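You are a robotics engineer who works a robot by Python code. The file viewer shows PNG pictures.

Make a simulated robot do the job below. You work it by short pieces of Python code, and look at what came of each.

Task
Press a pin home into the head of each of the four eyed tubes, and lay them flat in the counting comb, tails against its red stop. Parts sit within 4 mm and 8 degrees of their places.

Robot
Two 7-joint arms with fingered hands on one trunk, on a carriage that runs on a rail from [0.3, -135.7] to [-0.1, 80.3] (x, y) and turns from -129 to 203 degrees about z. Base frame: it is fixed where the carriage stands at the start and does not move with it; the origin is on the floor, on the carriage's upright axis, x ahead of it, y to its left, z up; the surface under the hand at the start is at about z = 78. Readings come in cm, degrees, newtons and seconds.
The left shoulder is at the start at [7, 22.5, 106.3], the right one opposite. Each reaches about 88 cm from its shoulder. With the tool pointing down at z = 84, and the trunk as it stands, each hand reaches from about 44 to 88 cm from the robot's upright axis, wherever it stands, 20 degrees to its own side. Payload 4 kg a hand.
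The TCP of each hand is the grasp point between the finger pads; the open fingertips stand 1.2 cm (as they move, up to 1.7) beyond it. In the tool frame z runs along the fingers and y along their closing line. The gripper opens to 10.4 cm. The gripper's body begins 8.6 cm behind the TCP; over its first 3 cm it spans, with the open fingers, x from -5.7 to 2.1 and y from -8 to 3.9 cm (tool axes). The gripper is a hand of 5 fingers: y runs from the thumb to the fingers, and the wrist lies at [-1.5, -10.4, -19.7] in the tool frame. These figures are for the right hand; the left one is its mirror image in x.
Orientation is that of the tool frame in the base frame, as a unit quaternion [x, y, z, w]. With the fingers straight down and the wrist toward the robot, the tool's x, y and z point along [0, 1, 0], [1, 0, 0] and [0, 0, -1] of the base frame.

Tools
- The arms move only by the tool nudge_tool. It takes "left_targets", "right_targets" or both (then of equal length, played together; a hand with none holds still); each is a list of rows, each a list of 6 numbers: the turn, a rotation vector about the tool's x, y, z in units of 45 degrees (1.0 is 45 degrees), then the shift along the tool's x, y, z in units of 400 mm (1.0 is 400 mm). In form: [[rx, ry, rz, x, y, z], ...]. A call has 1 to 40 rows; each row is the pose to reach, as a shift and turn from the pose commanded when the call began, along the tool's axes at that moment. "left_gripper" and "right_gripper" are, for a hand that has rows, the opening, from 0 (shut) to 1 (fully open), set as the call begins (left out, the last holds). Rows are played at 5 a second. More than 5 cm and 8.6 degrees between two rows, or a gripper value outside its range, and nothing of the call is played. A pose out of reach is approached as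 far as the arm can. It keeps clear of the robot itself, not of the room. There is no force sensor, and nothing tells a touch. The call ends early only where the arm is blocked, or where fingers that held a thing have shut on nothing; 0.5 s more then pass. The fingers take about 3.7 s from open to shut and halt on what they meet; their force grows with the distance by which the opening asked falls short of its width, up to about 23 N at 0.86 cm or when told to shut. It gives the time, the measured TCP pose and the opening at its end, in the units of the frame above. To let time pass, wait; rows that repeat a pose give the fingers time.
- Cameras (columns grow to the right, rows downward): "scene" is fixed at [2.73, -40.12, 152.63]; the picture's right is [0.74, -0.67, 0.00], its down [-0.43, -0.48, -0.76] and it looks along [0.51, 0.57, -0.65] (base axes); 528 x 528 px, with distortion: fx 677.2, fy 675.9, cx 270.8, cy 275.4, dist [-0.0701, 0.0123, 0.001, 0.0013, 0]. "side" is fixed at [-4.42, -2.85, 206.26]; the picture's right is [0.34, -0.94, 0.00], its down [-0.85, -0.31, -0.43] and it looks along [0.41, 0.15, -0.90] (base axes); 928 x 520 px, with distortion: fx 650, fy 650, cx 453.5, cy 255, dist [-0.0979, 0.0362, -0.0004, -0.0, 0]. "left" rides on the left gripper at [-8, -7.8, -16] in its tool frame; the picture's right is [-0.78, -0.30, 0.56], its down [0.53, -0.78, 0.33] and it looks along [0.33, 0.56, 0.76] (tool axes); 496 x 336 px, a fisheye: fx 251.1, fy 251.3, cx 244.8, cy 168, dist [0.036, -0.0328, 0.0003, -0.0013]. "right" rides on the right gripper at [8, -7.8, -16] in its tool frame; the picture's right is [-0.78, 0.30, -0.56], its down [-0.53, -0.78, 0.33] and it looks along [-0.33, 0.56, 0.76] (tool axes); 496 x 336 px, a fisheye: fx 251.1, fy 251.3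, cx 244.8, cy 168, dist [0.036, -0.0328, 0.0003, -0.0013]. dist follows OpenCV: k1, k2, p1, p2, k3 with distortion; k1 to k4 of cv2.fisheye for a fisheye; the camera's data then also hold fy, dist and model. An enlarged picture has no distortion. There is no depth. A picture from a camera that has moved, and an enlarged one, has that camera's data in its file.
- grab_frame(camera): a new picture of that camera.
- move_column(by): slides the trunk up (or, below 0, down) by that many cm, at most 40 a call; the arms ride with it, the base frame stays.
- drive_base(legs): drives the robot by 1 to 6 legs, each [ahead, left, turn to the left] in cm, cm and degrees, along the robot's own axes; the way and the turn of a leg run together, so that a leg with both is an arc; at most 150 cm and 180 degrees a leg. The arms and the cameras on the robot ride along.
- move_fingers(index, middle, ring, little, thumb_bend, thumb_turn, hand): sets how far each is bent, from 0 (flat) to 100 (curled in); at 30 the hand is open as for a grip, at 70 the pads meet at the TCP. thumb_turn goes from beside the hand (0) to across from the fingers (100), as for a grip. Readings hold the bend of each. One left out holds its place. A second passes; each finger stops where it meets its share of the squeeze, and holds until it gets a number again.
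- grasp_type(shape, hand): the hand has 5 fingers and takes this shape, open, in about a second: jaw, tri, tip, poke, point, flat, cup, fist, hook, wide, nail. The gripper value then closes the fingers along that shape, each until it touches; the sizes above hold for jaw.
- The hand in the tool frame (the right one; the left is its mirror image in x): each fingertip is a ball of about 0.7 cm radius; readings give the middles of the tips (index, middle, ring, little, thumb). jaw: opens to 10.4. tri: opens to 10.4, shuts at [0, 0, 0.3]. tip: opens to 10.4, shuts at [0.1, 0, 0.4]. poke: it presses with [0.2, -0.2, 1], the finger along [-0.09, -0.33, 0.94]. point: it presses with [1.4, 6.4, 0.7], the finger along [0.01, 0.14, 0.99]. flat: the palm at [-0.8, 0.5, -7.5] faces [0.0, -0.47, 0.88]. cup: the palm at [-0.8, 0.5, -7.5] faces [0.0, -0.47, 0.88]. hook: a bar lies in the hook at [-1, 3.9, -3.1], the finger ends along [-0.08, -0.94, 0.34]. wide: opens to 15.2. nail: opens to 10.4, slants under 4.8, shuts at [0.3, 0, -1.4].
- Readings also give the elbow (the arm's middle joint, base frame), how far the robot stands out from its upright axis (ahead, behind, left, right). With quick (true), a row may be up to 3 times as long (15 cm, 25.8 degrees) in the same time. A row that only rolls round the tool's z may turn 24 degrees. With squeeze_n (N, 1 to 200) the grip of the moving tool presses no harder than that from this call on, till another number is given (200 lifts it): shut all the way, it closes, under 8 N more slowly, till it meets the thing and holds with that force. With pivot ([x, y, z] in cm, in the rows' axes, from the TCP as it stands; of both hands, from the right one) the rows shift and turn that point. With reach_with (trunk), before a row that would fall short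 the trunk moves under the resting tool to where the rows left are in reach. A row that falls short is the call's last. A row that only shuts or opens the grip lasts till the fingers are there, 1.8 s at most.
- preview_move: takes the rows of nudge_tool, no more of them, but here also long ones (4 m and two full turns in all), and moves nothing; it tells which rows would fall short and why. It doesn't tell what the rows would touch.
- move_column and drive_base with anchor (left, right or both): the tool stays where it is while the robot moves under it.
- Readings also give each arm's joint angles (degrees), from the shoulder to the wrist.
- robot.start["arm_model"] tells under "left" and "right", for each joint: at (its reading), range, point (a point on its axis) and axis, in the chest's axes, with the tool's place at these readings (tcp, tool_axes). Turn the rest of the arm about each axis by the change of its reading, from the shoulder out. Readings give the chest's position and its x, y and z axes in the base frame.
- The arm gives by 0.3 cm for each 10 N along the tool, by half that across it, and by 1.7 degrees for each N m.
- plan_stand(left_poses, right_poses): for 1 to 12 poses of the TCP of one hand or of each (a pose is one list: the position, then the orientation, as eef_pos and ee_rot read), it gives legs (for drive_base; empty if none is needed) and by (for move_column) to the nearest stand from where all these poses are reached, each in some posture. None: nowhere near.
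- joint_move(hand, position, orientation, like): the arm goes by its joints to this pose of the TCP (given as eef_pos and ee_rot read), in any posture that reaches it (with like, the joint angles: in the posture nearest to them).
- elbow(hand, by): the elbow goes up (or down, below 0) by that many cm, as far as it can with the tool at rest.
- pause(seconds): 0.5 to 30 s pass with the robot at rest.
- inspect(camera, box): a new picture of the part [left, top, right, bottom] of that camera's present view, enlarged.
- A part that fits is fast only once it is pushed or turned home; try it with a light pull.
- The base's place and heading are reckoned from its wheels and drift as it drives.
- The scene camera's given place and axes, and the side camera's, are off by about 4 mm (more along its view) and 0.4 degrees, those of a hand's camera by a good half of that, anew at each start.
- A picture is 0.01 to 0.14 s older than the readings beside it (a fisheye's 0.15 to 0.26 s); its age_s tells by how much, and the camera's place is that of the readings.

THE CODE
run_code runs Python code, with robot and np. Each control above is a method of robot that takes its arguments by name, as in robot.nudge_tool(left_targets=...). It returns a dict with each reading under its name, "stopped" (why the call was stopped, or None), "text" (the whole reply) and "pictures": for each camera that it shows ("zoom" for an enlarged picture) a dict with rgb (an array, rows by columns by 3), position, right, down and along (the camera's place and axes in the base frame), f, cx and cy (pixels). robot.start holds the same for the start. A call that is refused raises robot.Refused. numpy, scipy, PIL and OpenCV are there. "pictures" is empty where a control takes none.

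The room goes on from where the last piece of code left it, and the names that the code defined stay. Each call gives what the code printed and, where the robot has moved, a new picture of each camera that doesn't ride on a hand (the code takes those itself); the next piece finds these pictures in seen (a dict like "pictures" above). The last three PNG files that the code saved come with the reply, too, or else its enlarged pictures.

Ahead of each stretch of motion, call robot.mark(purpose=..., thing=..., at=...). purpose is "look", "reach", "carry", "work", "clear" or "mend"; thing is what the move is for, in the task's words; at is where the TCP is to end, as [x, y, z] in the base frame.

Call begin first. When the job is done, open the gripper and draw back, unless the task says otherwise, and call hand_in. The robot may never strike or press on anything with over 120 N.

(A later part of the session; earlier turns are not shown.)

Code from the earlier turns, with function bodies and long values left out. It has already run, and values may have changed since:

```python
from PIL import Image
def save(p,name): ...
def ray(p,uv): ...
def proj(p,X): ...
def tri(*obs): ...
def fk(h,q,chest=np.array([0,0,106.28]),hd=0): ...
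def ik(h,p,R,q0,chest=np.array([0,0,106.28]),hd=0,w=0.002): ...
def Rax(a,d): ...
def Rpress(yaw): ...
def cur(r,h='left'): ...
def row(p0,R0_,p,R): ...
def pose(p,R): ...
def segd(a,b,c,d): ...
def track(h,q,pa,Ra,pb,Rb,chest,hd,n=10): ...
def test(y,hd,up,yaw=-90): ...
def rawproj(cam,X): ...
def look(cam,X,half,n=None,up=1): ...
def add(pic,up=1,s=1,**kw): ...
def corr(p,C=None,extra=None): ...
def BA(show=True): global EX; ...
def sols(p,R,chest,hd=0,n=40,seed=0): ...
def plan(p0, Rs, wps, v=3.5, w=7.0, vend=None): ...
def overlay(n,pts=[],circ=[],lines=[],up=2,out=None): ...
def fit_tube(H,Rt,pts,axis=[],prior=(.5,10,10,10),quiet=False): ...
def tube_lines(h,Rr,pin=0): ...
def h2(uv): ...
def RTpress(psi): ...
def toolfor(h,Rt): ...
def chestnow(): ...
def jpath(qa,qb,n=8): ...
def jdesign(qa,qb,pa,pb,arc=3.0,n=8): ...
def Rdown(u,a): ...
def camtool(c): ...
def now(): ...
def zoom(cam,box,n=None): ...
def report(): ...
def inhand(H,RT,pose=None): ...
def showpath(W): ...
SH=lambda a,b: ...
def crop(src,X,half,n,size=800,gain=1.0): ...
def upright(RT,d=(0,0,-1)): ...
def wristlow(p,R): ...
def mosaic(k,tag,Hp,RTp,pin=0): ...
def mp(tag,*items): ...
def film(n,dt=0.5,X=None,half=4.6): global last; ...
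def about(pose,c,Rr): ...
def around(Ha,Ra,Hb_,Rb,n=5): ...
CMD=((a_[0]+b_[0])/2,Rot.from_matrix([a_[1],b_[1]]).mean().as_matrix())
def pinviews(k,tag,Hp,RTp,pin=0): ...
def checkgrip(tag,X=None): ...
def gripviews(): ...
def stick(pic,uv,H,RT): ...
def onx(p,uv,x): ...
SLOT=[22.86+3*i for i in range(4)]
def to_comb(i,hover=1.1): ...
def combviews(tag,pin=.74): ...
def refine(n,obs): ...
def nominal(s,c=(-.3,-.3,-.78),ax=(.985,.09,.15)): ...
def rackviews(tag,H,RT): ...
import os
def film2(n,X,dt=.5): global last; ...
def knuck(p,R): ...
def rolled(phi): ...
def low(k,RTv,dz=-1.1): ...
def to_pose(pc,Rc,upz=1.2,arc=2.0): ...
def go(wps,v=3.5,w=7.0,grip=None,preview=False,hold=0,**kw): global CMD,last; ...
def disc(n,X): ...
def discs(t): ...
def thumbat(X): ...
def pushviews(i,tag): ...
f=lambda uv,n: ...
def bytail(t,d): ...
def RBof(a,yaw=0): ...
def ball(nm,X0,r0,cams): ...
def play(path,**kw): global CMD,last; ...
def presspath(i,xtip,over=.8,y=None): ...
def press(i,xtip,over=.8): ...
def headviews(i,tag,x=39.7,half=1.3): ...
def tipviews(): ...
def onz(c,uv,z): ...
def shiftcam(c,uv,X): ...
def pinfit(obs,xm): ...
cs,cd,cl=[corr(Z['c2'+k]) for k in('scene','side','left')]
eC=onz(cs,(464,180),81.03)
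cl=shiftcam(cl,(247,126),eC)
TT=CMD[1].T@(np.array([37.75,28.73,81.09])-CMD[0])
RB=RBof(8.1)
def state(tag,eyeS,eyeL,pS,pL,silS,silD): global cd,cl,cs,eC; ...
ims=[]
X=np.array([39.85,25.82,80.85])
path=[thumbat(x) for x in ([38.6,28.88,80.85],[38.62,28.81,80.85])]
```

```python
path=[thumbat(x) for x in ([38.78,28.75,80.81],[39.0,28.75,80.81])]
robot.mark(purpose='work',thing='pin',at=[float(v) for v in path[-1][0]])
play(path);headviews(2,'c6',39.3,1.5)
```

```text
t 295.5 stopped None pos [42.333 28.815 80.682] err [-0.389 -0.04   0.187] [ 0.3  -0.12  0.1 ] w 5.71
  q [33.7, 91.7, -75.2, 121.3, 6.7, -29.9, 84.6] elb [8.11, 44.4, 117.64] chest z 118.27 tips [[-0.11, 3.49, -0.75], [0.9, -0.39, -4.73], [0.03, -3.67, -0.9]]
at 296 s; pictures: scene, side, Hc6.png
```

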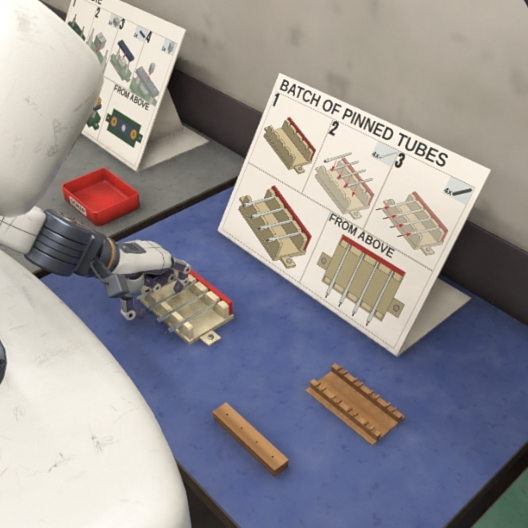

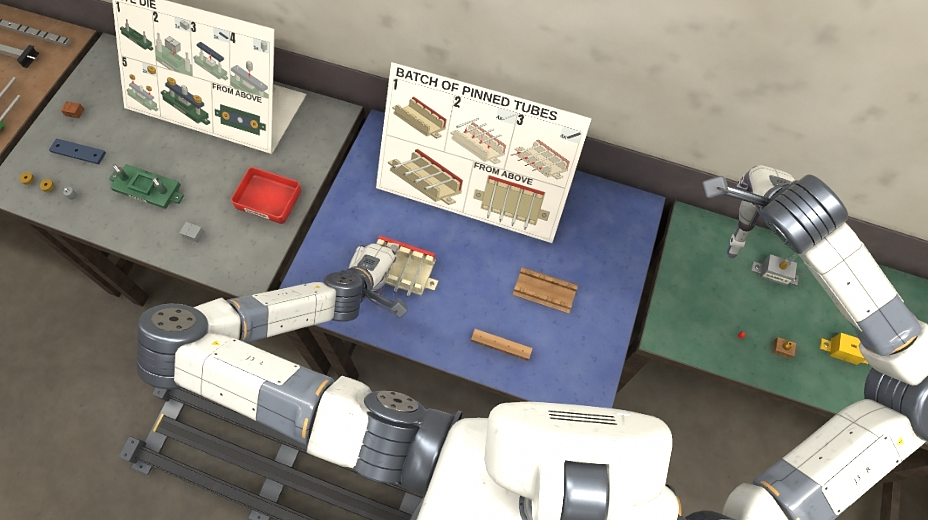

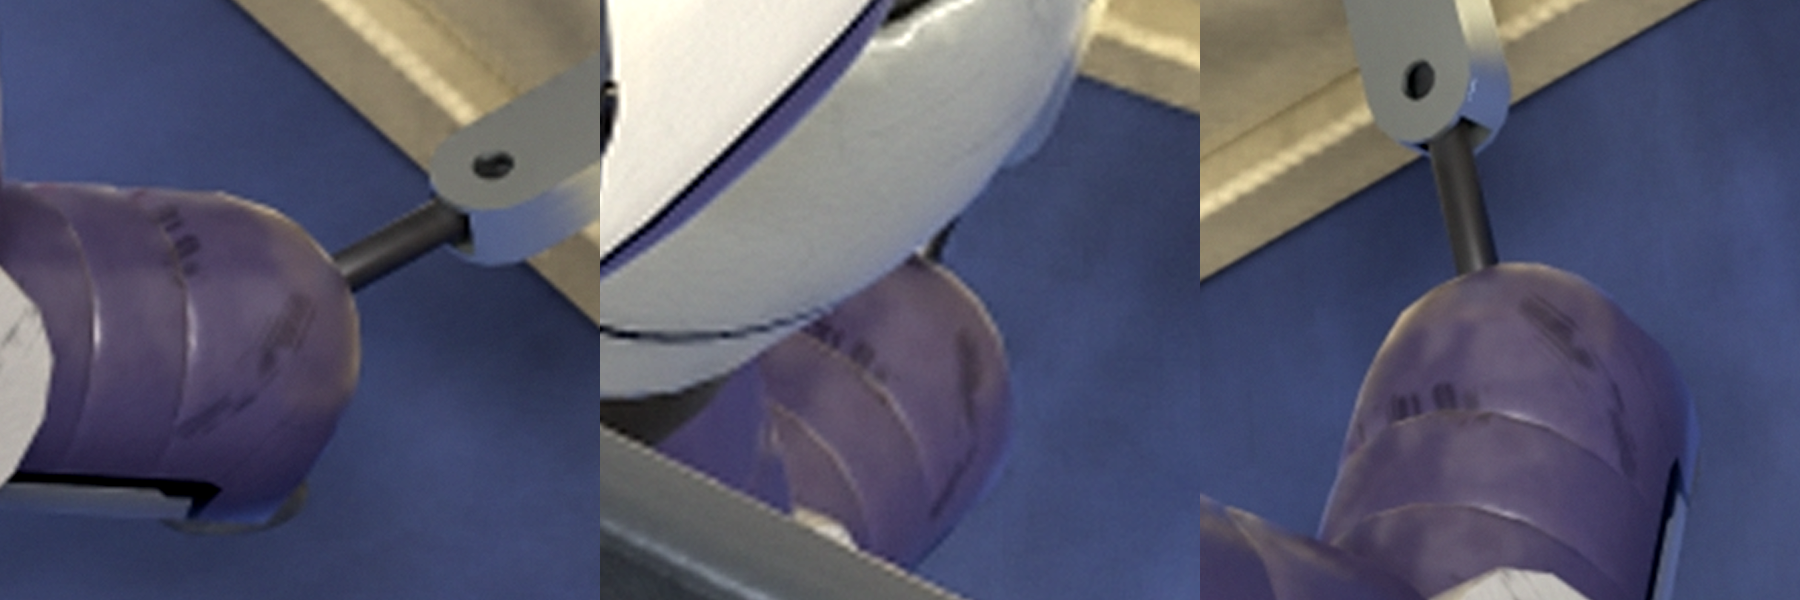

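```python
state('c6',(493,165),(1418,79),[(448,219),(343,277)],[(1451,143),(1479,268)],[(222,192),(288,215),(348,289),(360,345),(346,407),(308,480)],[(935,262),(975,295),(1002,343),(1012,398),(1003,460),(972,513)])
x=pinfit([(cs,(448,219)),(cs,(343,277)),(cl,(251,143)),(cl,(279,268)),(cd,(322,253))],eC[0]-.32)
```

```text
eye [40.48  28.862 81.03 ]
at mouth y,z [28.892 80.813] slope y,z [ 0.088 -0.094] [ 0. -0.  0.  0.]
c6 ('scene', 'side') [38.687 28.879 80.856  0.813] off [-0.313  0.129  0.046] 0.014
at mouth y,z [28.879 80.828] slope y,z [-0.026  0.052] [-0.    -0.012  0.003  0.02  -0.011]
at 296 s; pictures: none, as the robot has not moved
```

```python
def finish(y,z,x1=39.8):
    x0=(CMD[0]+CMD[1]@TT)[0];n=int(np.ceil((x1-x0)/.28))
    return [thumbat([x,y,z]) for x in np.linspace(x0,x1,n+1)[1:]]+[thumbat([x1,y,z])]*2+[thumbat([x1-.4,y,z+.13]),thumbat([39.05,y,z+.4]),thumbat([38.4,y,z+.75]),thumbat([37.8,y-.1,z+.9])]
robot.mark(purpose='work',thing='pin',at=[float(v) for v in thumbat([39.8,28.76,80.83])[0]])
play(finish(28.76,80.83));pushviews(2,'c7');headviews(2,'c7')
```

```text
t 297.8 stopped None pos [41.457 28.588 81.353] err [-0.065 -0.177 -0.062] [ 0.13 -0.03 -0.16] w 5.71
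  q [33.3, 94.0, -75.4, 123.9, 5.5, -30.1, 86.1] elb [7.12, 44.59, 118.51] chest z 118.12 tips [[0.06, 3.56, -0.67], [0.9, -0.39, -4.73], [0.0, -3.6, -0.81]]
thumb [37.844 28.765 81.709] bend [52.0, 93.0, 95.0, 96.0, 38.0, 100.0]
at 298 s; pictures: scene, side, Pc7.png, Hc7.png
```

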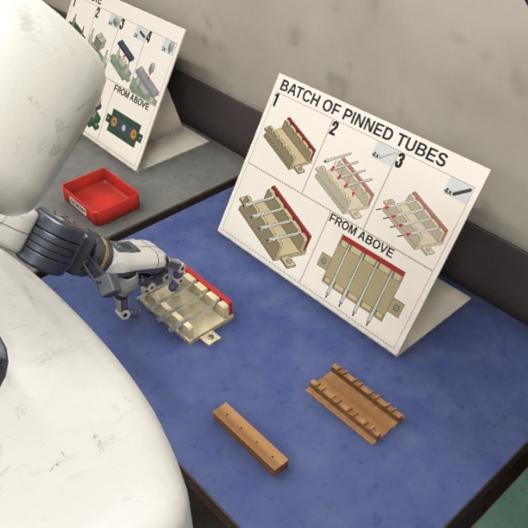

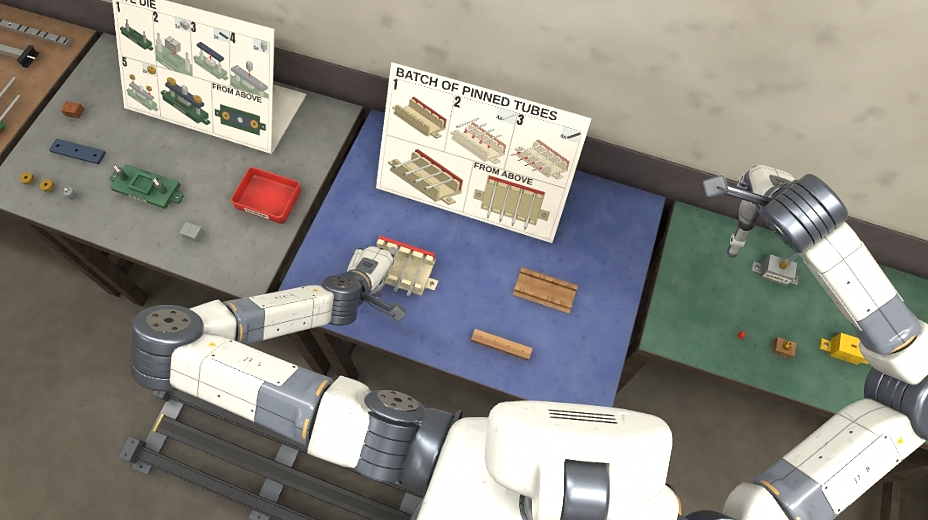

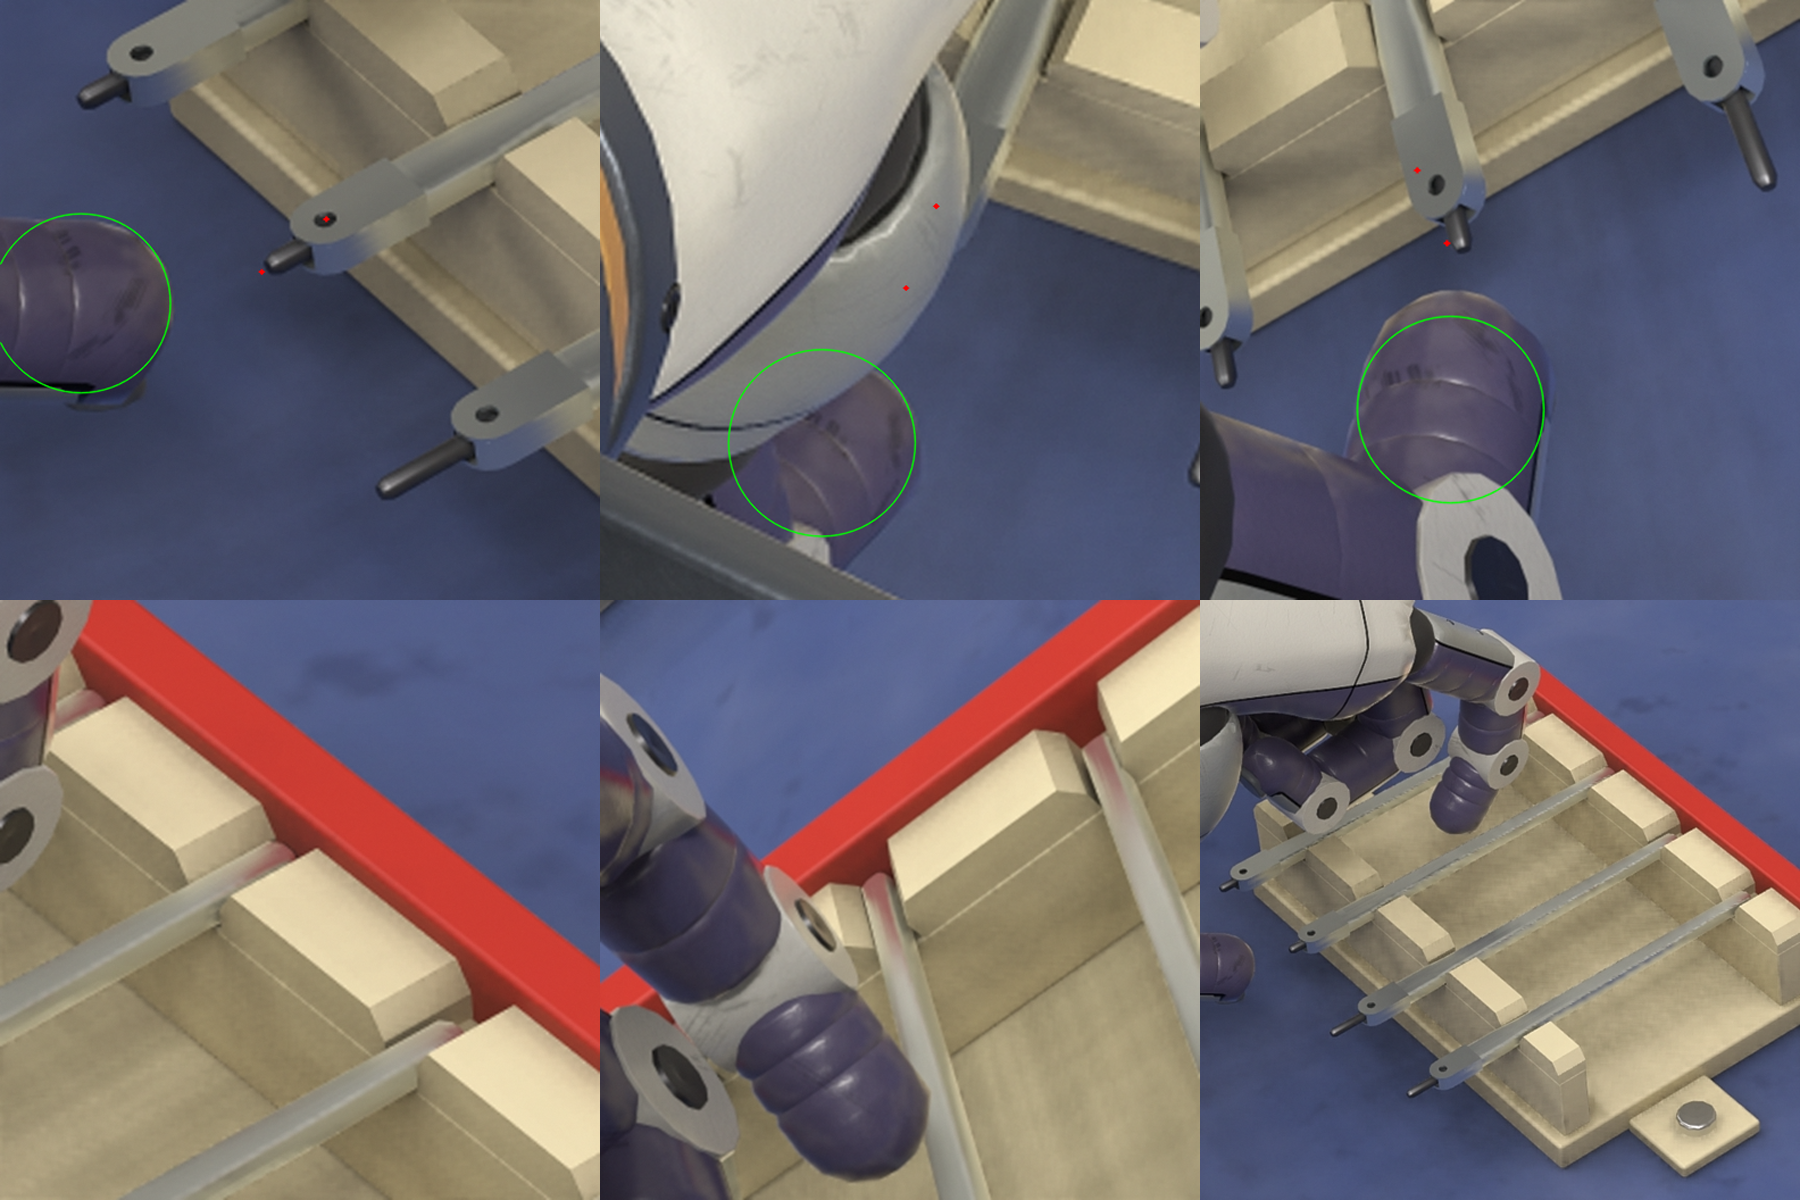

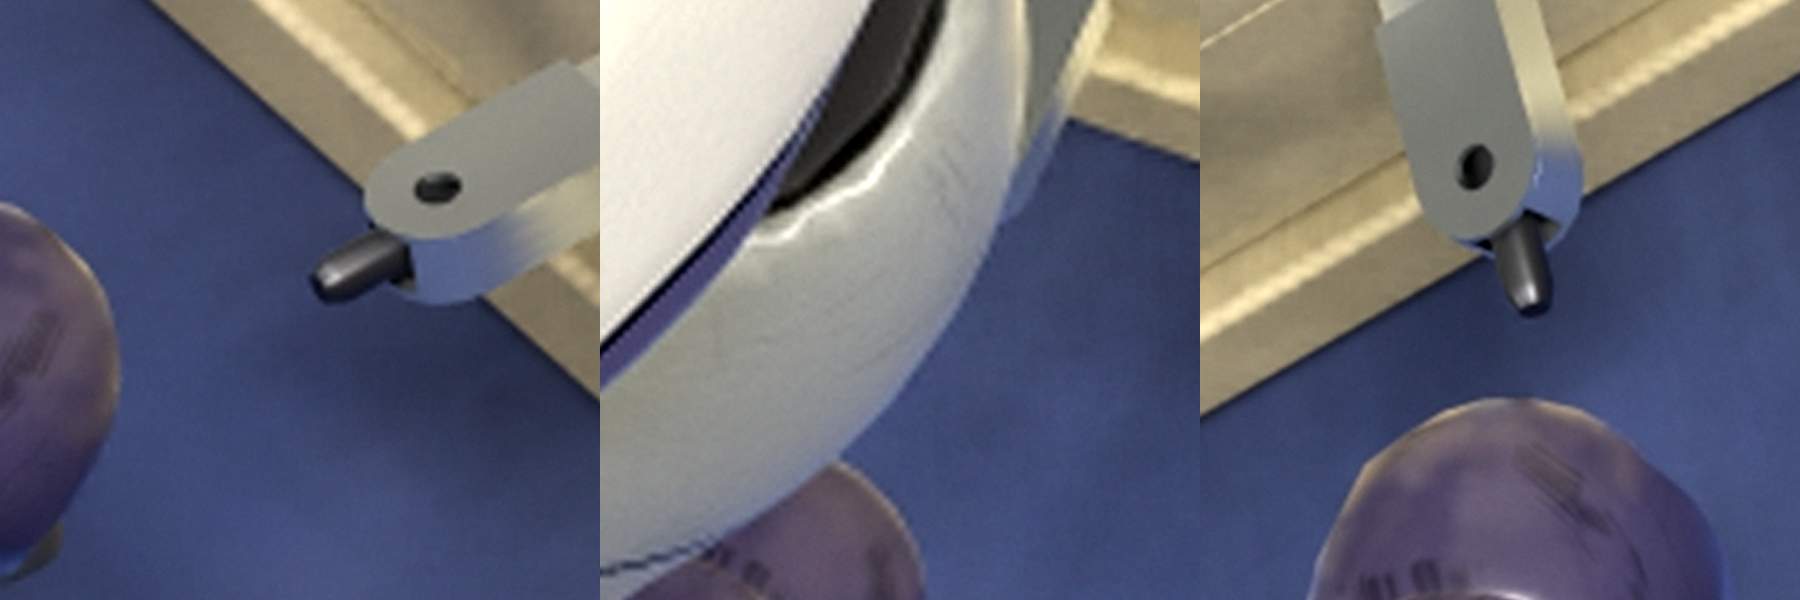

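```python
def start(i,xtip,x1=38.85,dy=-.08,z=80.84):
    y=SLOT[i]+dy;x0=xtip-.77-.3
    path=plan(*CMD,[thumbat([min(37.75,x0-.1),y+.15,z+.6]),thumbat([x0,y,z])],.8,2)
    n=int(np.ceil((x1-x0)/.28))
    return path+[thumbat([x,y,z]) for x in np.linspace(x0,x1,n+1)[1:]]
robot.mark(purpose='work',thing='pin',at=[float(v) for v in thumbat([39.8,SLOT[1]-.08,80.84])[0]])
play(start(1,38.9));headviews(1,'b1',39.3,1.5)
```

```text
t 300.6 stopped None pos [42.452 25.697 80.575] err [-0.12  -0.188  0.051] [ 0.01 -0.32 -0.03] w 5.67
  q [33.3, 89.0, -74.5, 124.6, 5.8, -35.7, 85.0] elb [8.87, 44.44, 116.73] chest z 118.25 tips [[-0.15, 3.4, -0.7], [0.9, -0.39, -4.73], [0.0, -3.68, -0.79]]
at 301 s; pictures: scene, side, Hb1.png
```

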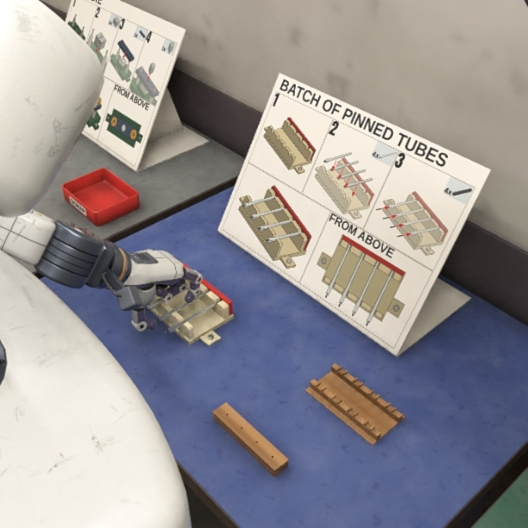

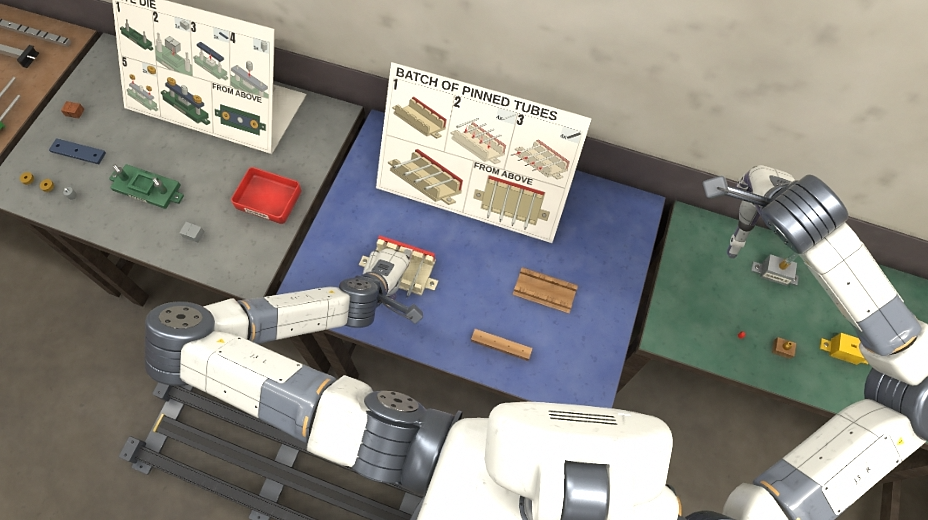

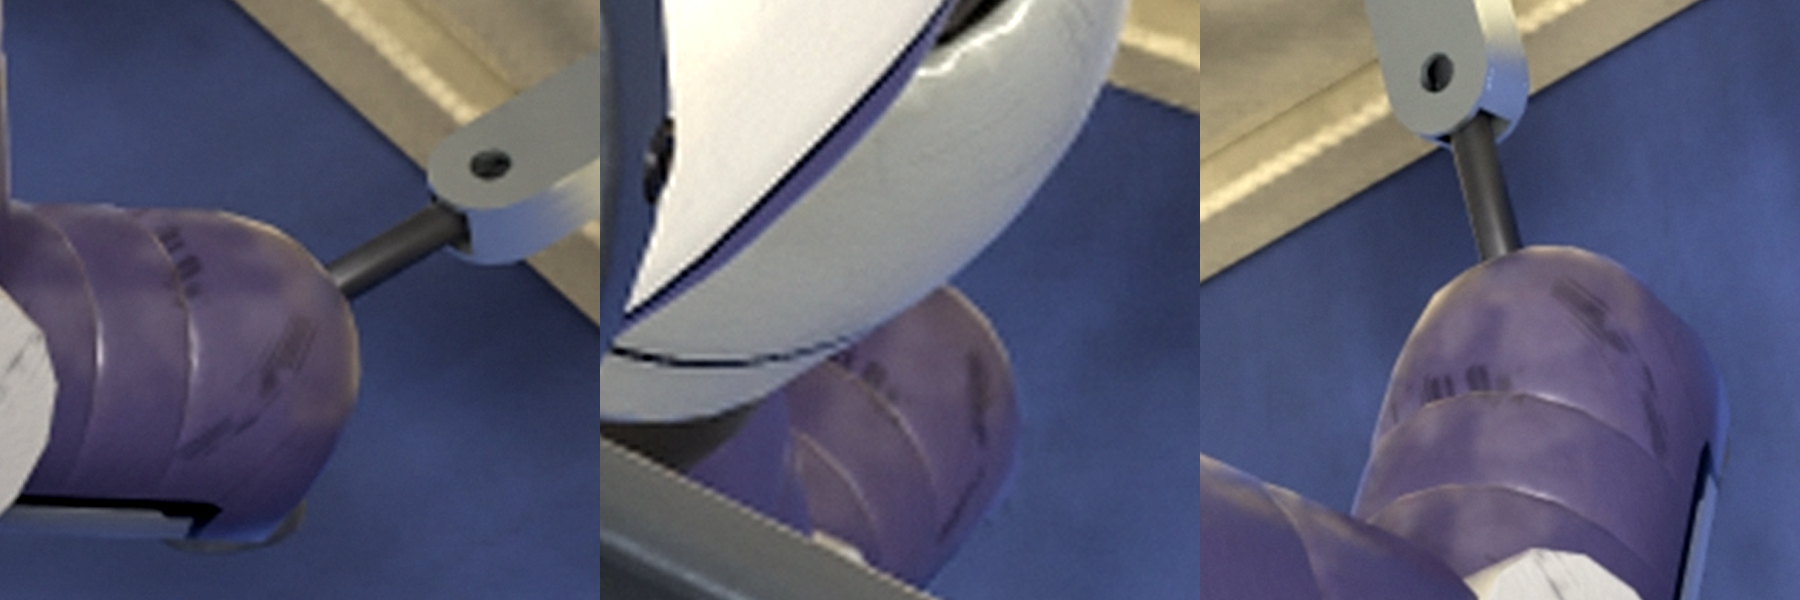

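```python
tb=state('b1',(491,164),(1437,73),[(448,219),(339,283)],[(1472,136),(1501,256)],[(222,211),(288,234),(348,308),(360,364),(346,426),(308,499)],[(945,285),(982,317),(1009,365),(1019,418),(1010,480),(979,533)])
y=SLOT[1]-.08+np.clip(SLOT[1]-tb[1],-.05,.05)
assert abs(tb[1]-SLOT[1])<.15 and abs(tb[2]-80.87)<.12
play(finish(y,80.85));pushviews(1,'b2');headviews(1,'b2')
```

```text
eye [40.477 25.861 81.03 ]
at mouth y,z [25.874 80.816] slope y,z [ 0.072 -0.102] [ 0. -0.  0.  0.]
b1 ('scene', 'side') [38.625 25.838 80.787  0.823] off [-0.225  0.058 -0.053] 0.013
t 303.1 stopped None pos [41.501 25.599 81.406] err [-0.021 -0.208 -0.029] [ 0.09  0.03 -0.08] w 5.74
  q [33.0, 91.2, -74.4, 127.1, 5.8, -36.1, 85.5] elb [7.98, 44.57, 117.47] chest z 118.14 tips [[0.08, 3.49, -0.68], [0.9, -0.39, -4.73], [0.03, -3.52, -0.75]]
thumb [37.931 25.837 81.681] bend [52.0, 93.0, 95.0, 96.0, 38.0, 100.0]
at 303 s; pictures: scene, side, Pb2.png, Hb2.png
```

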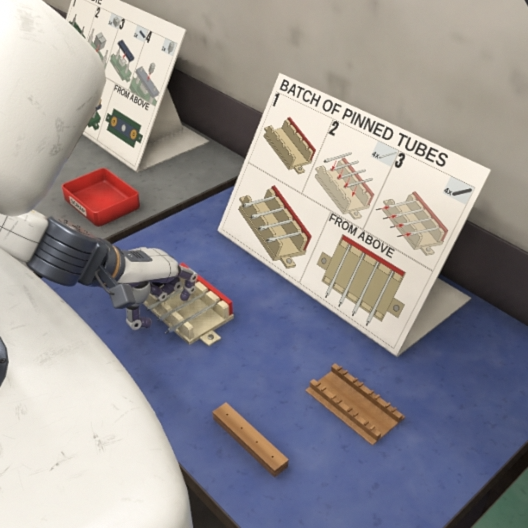

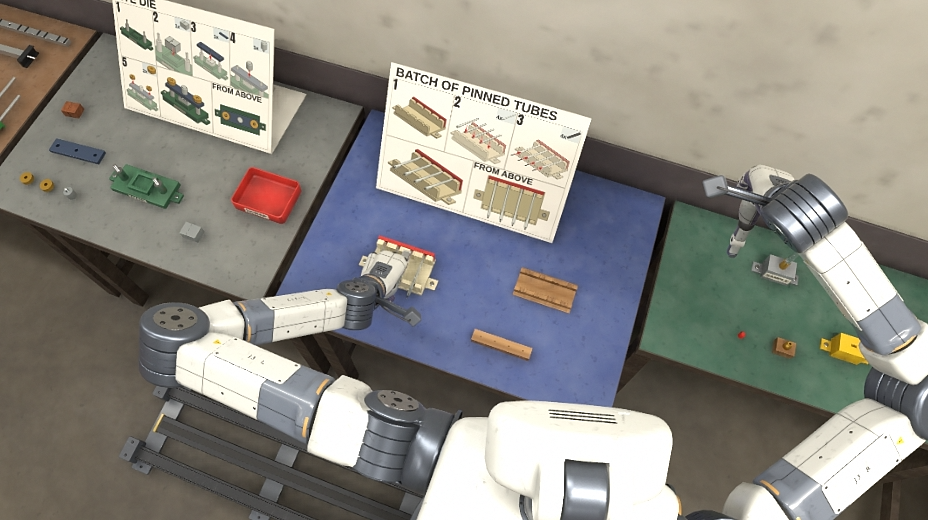

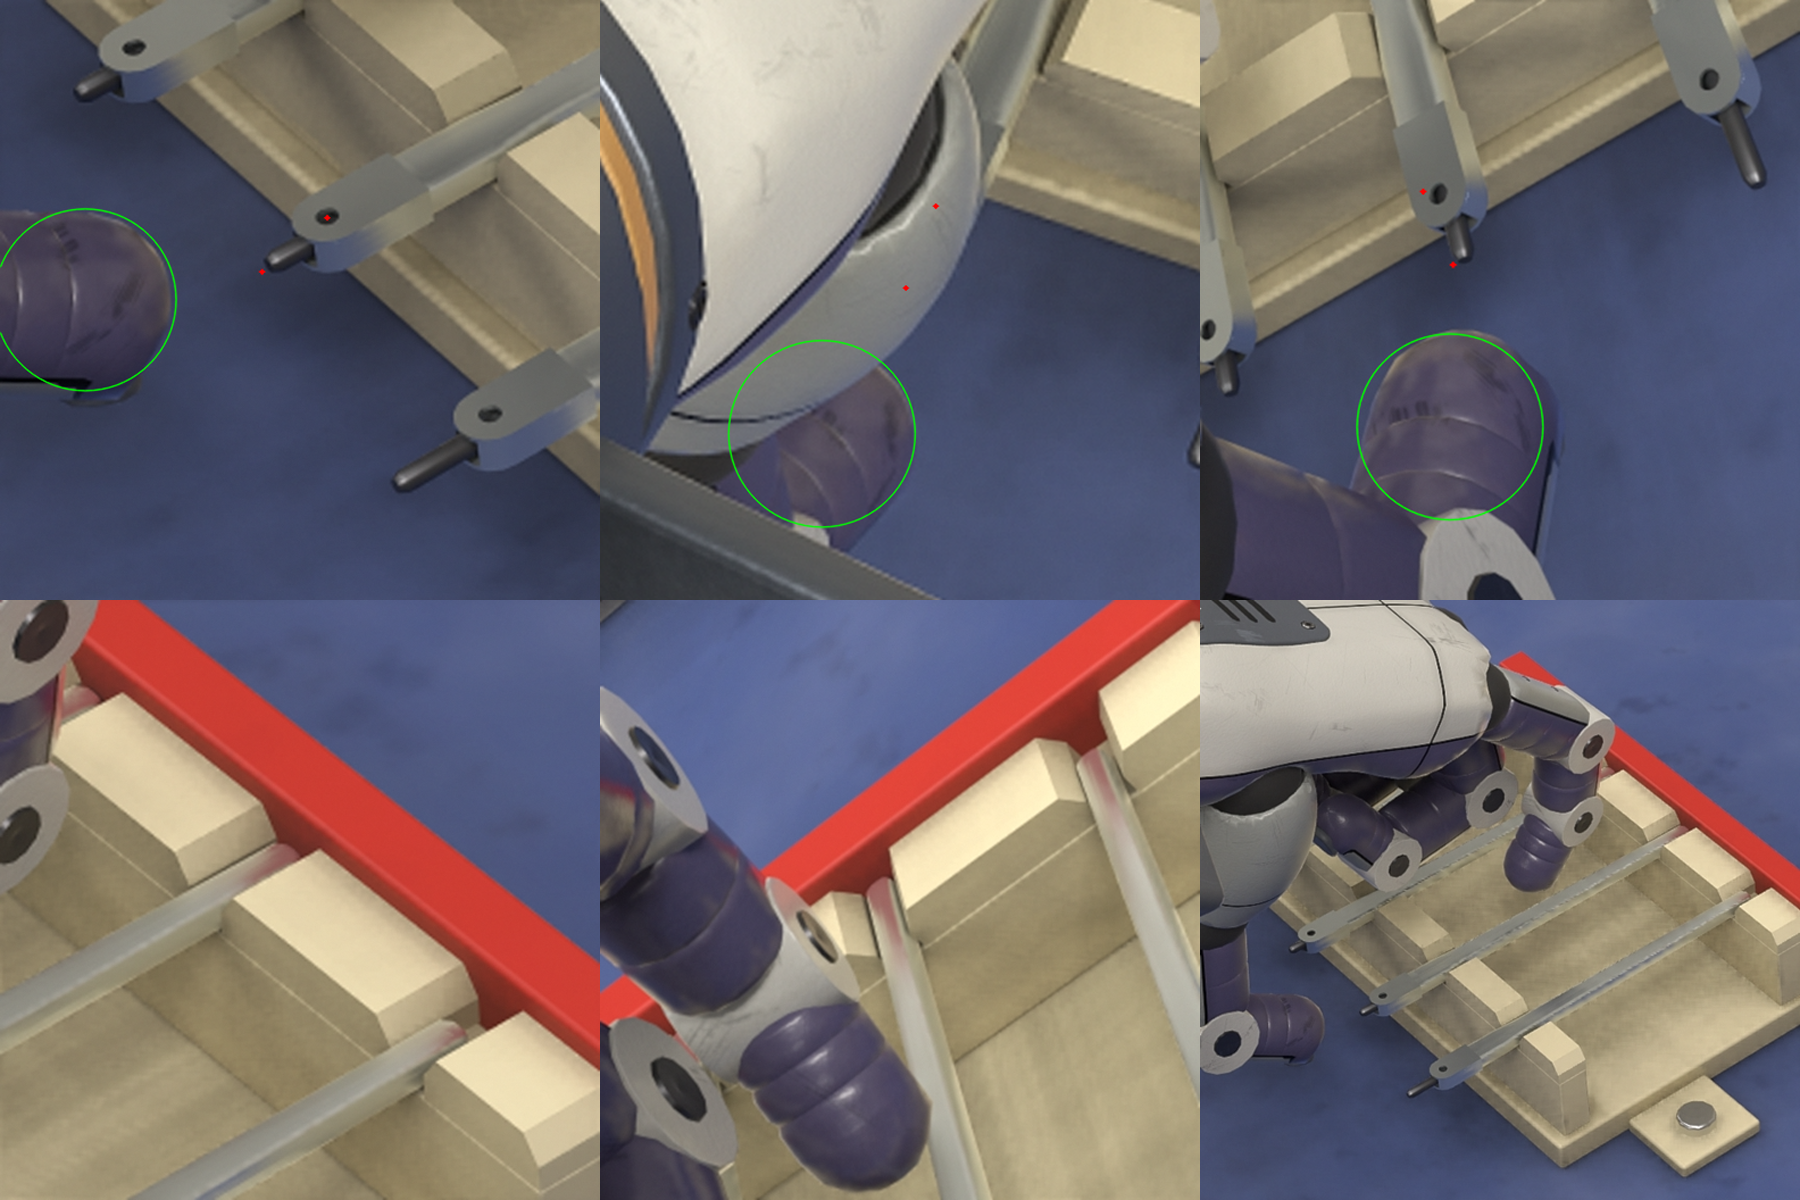

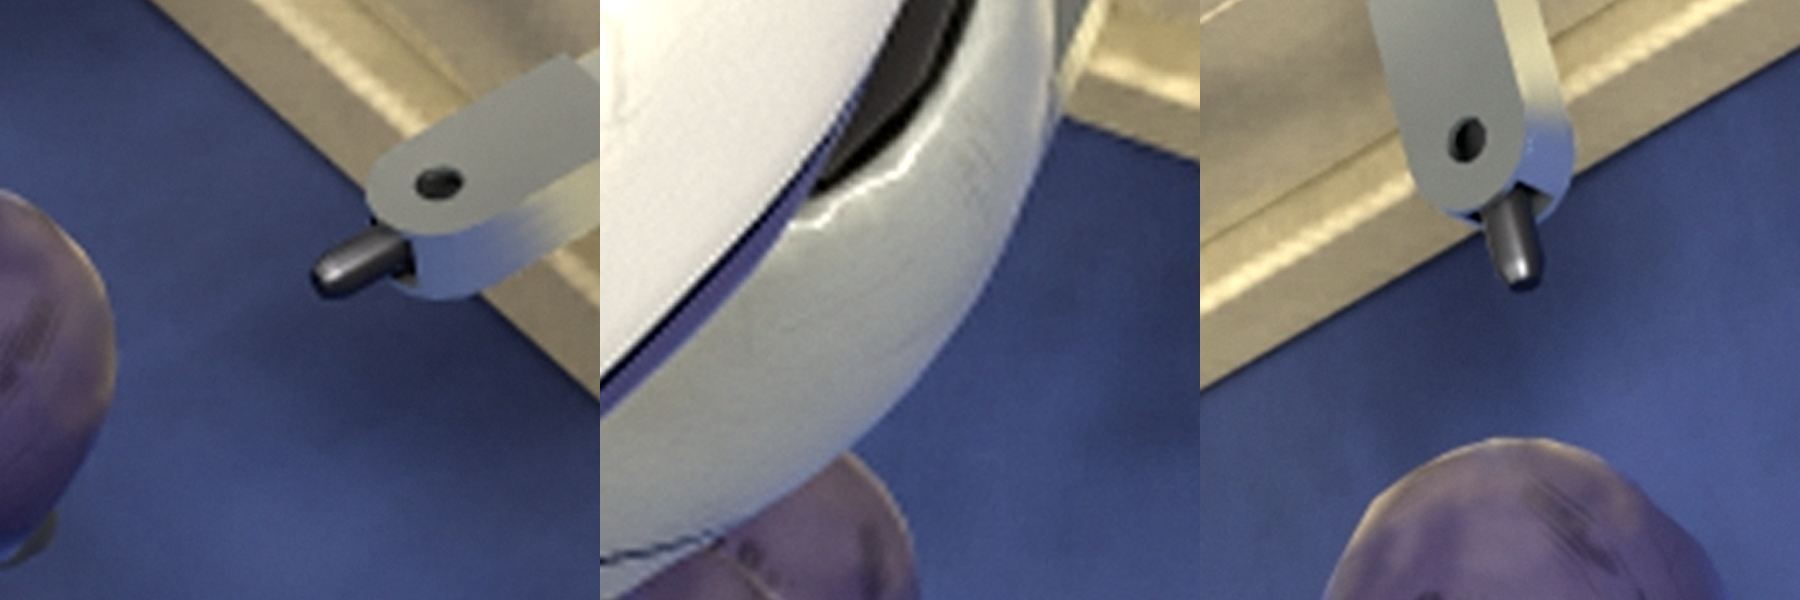

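```python
y=SLOT[0]-.05;z=80.85;x1=39.8
robot.mark(purpose='work',thing='pin',at=[float(v) for v in thumbat([x1,y,z])[0]])
path=start(0,39.06,x1,-.05,z)+[thumbat([x1,y,z])]*2+[thumbat([x1-.4,y,z+.13]),thumbat([39.05,y,z+.4]),thumbat([38.4,y,z+.75]),thumbat([37.6,y,z+1.2])]
play(path);pushviews(0,'a1');headviews(0,'a1')
```

```text
t 307.6 stopped None pos [41.285 22.832 81.824] err [-0.037 -0.083  0.09 ] [ 0.1  -0.07 -0.07] w 5.67
  q [32.6, 88.3, -73.3, 130.5, 6.2, -42.3, 84.9] elb [9.26, 43.95, 116.05] chest z 118.15 tips [[0.08, 3.49, -0.68], [0.9, -0.39, -4.73], [0.03, -3.52, -0.75]]
thumb [37.731 22.945 81.981] bend [52.0, 93.0, 95.0, 96.0, 38.0, 100.0]
at 308 s; pictures: scene, side, Pa1.png, Ha1.png
```

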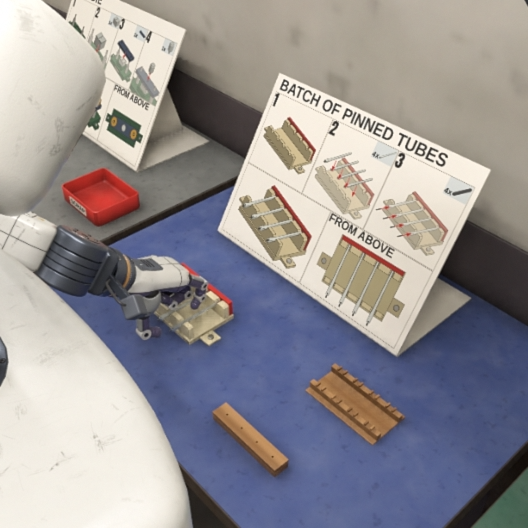

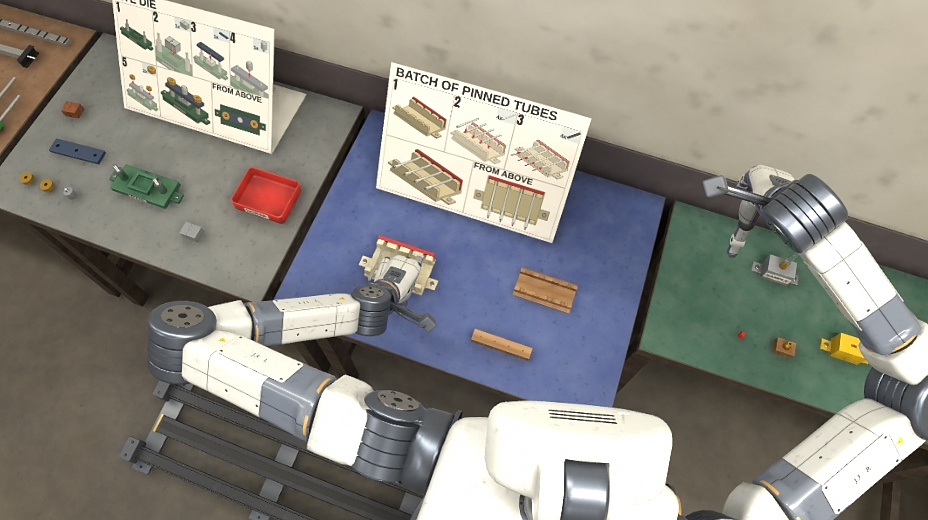

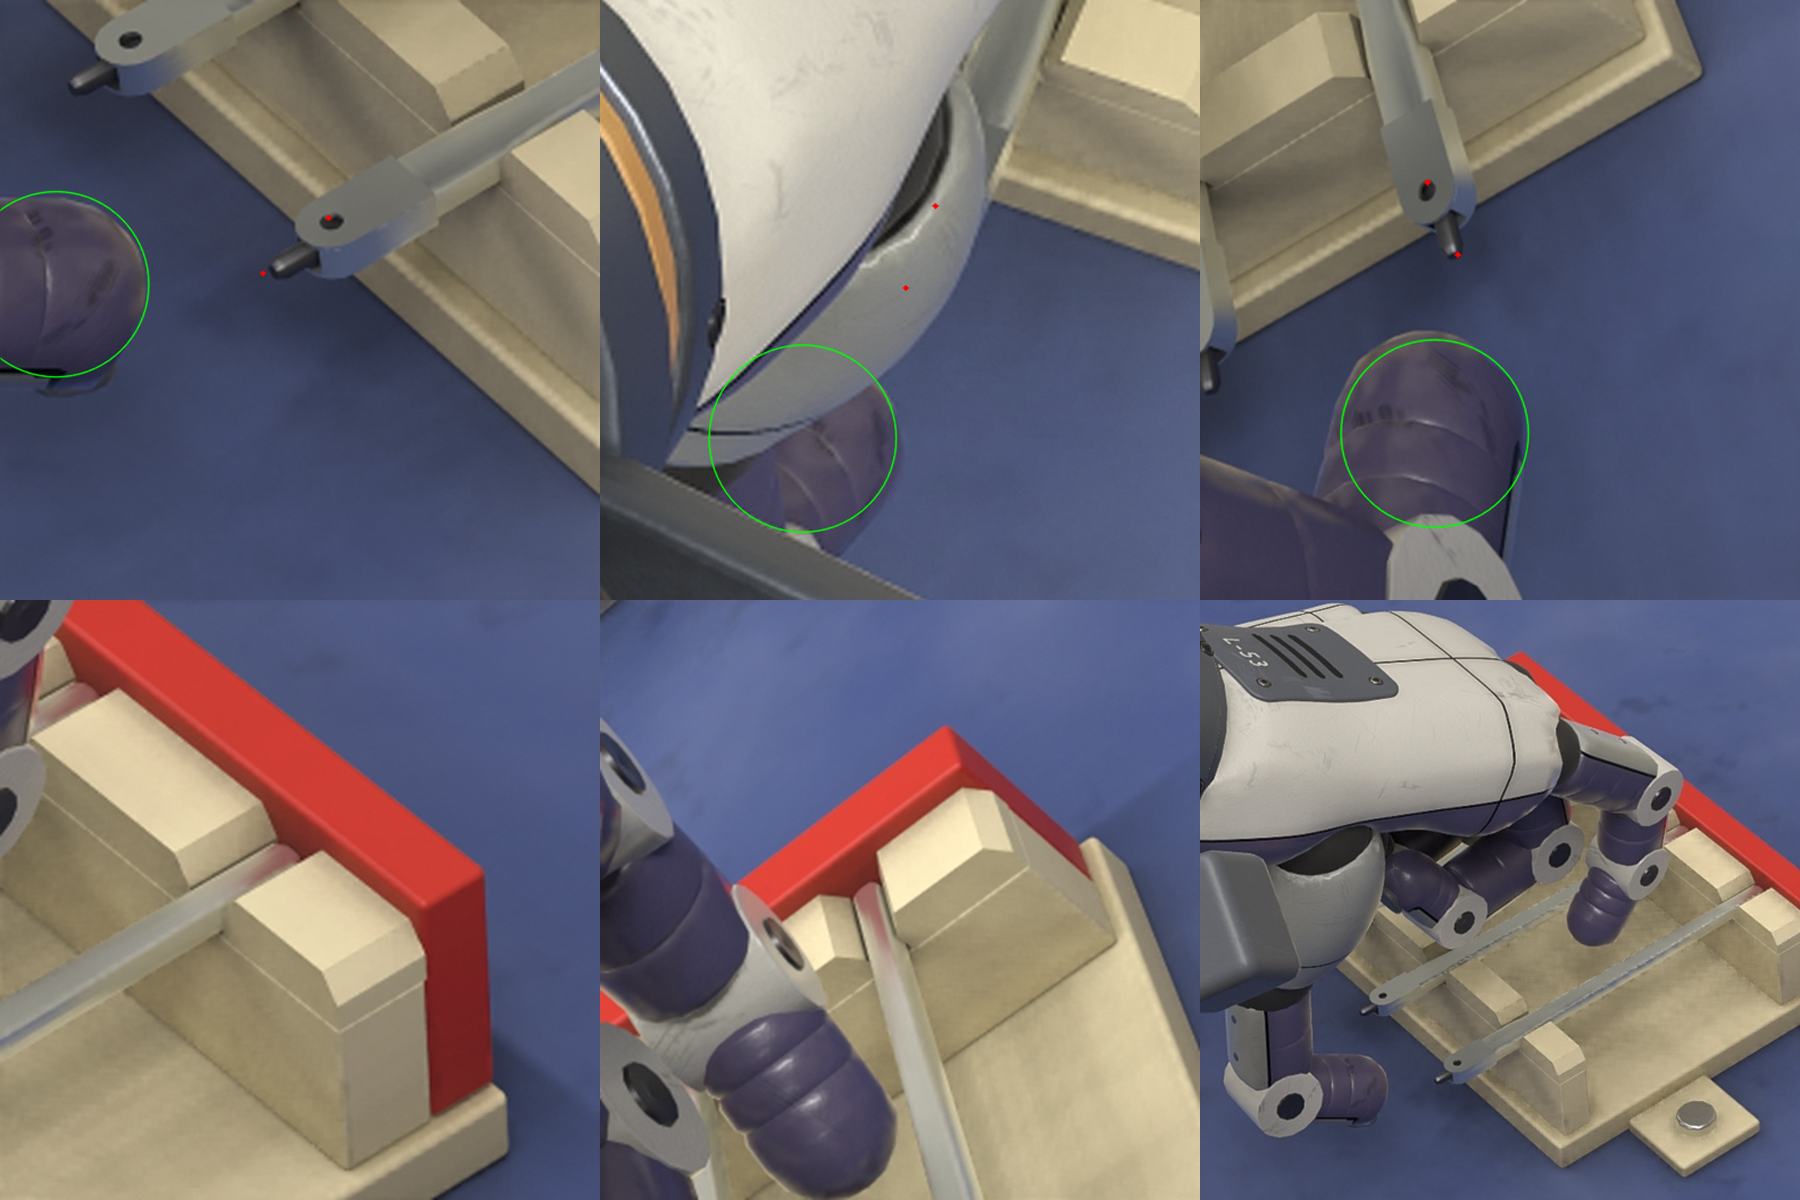

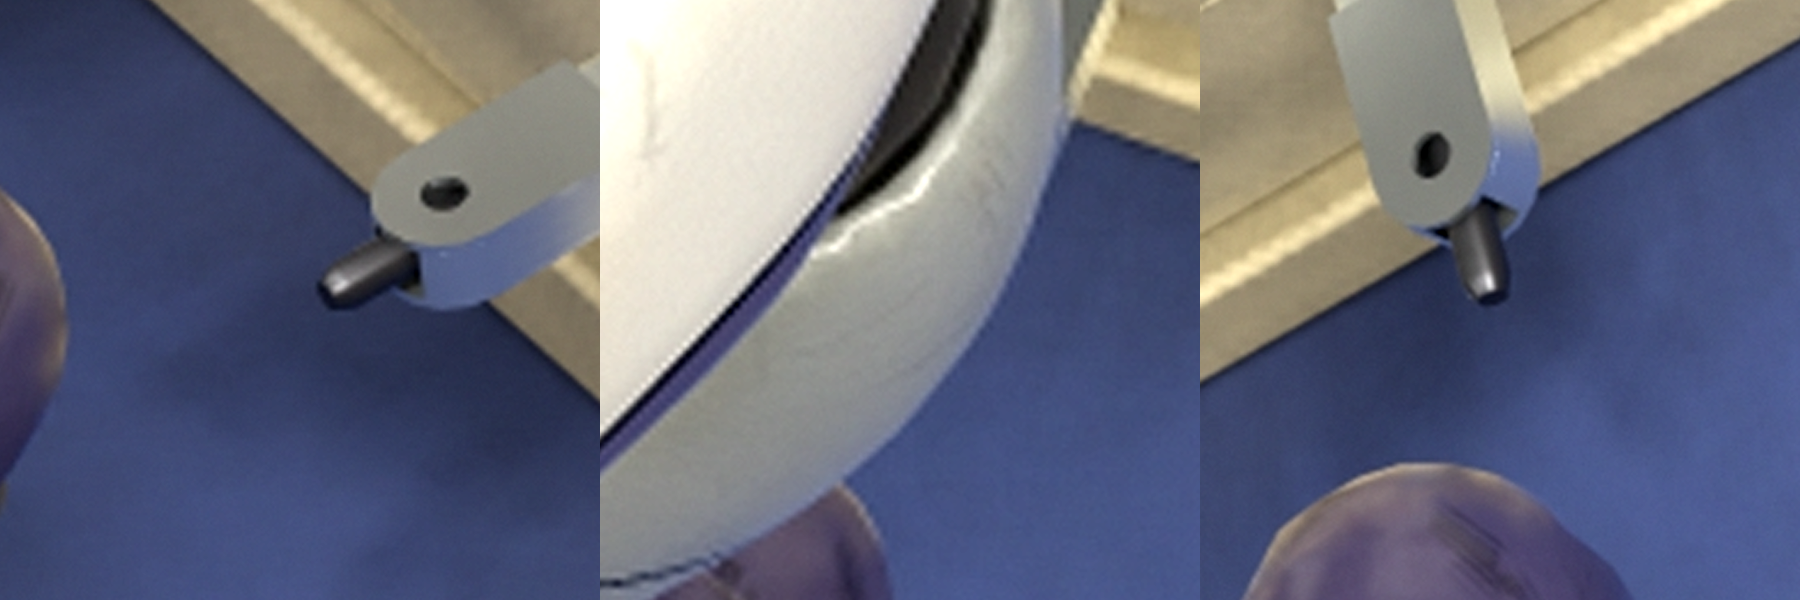

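```python
pe=np.array([44,40,97.]);W=[(CMD[0]+[0,1.5,4.5],RB),(pe,RB)]
go(W,v=2.5,preview=True)
robot.mark(purpose='clear',thing='counting comb',at=[float(v) for v in pe])
go(W,v=2.5,grip=1.0)
look('scene',[40.3,27.4,80.9],4.6,'Sf',up=2);look('side',[40.3,27.4,80.9],3.3,'Df',up=2);look('side',[45,27.4,80.9],7.2,'Dfall',up=2)
```

```text
12 every row is in reach
left fingertips at the last pose, as now bent (base frame): [[47.4, 40.0, 98.2], [43.0, 40.9, 101.6], [42.5, 42.5, 102.4], [42.3, 43.6, 103.0], [40.3, 40.0, 97.3]]
t 310.5 stopped None pos [43.966 39.827 97.078] err [-0.034 -0.173  0.078] [-0.01 -0.06 -0.24] w 9.22
  q [14.8, 118.8, -46.0, 114.2, 94.8, -9.3, 14.9] elb [4.42, 40.77, 133.31] chest z 118.35 tips [[0.01, 5.85, 0.18], [0.9, -0.39, -4.73], [-0.03, -6.04, 0.12]]
at 312 s; pictures: scene, side, Sf.png, Df.png, Dfall.png
```

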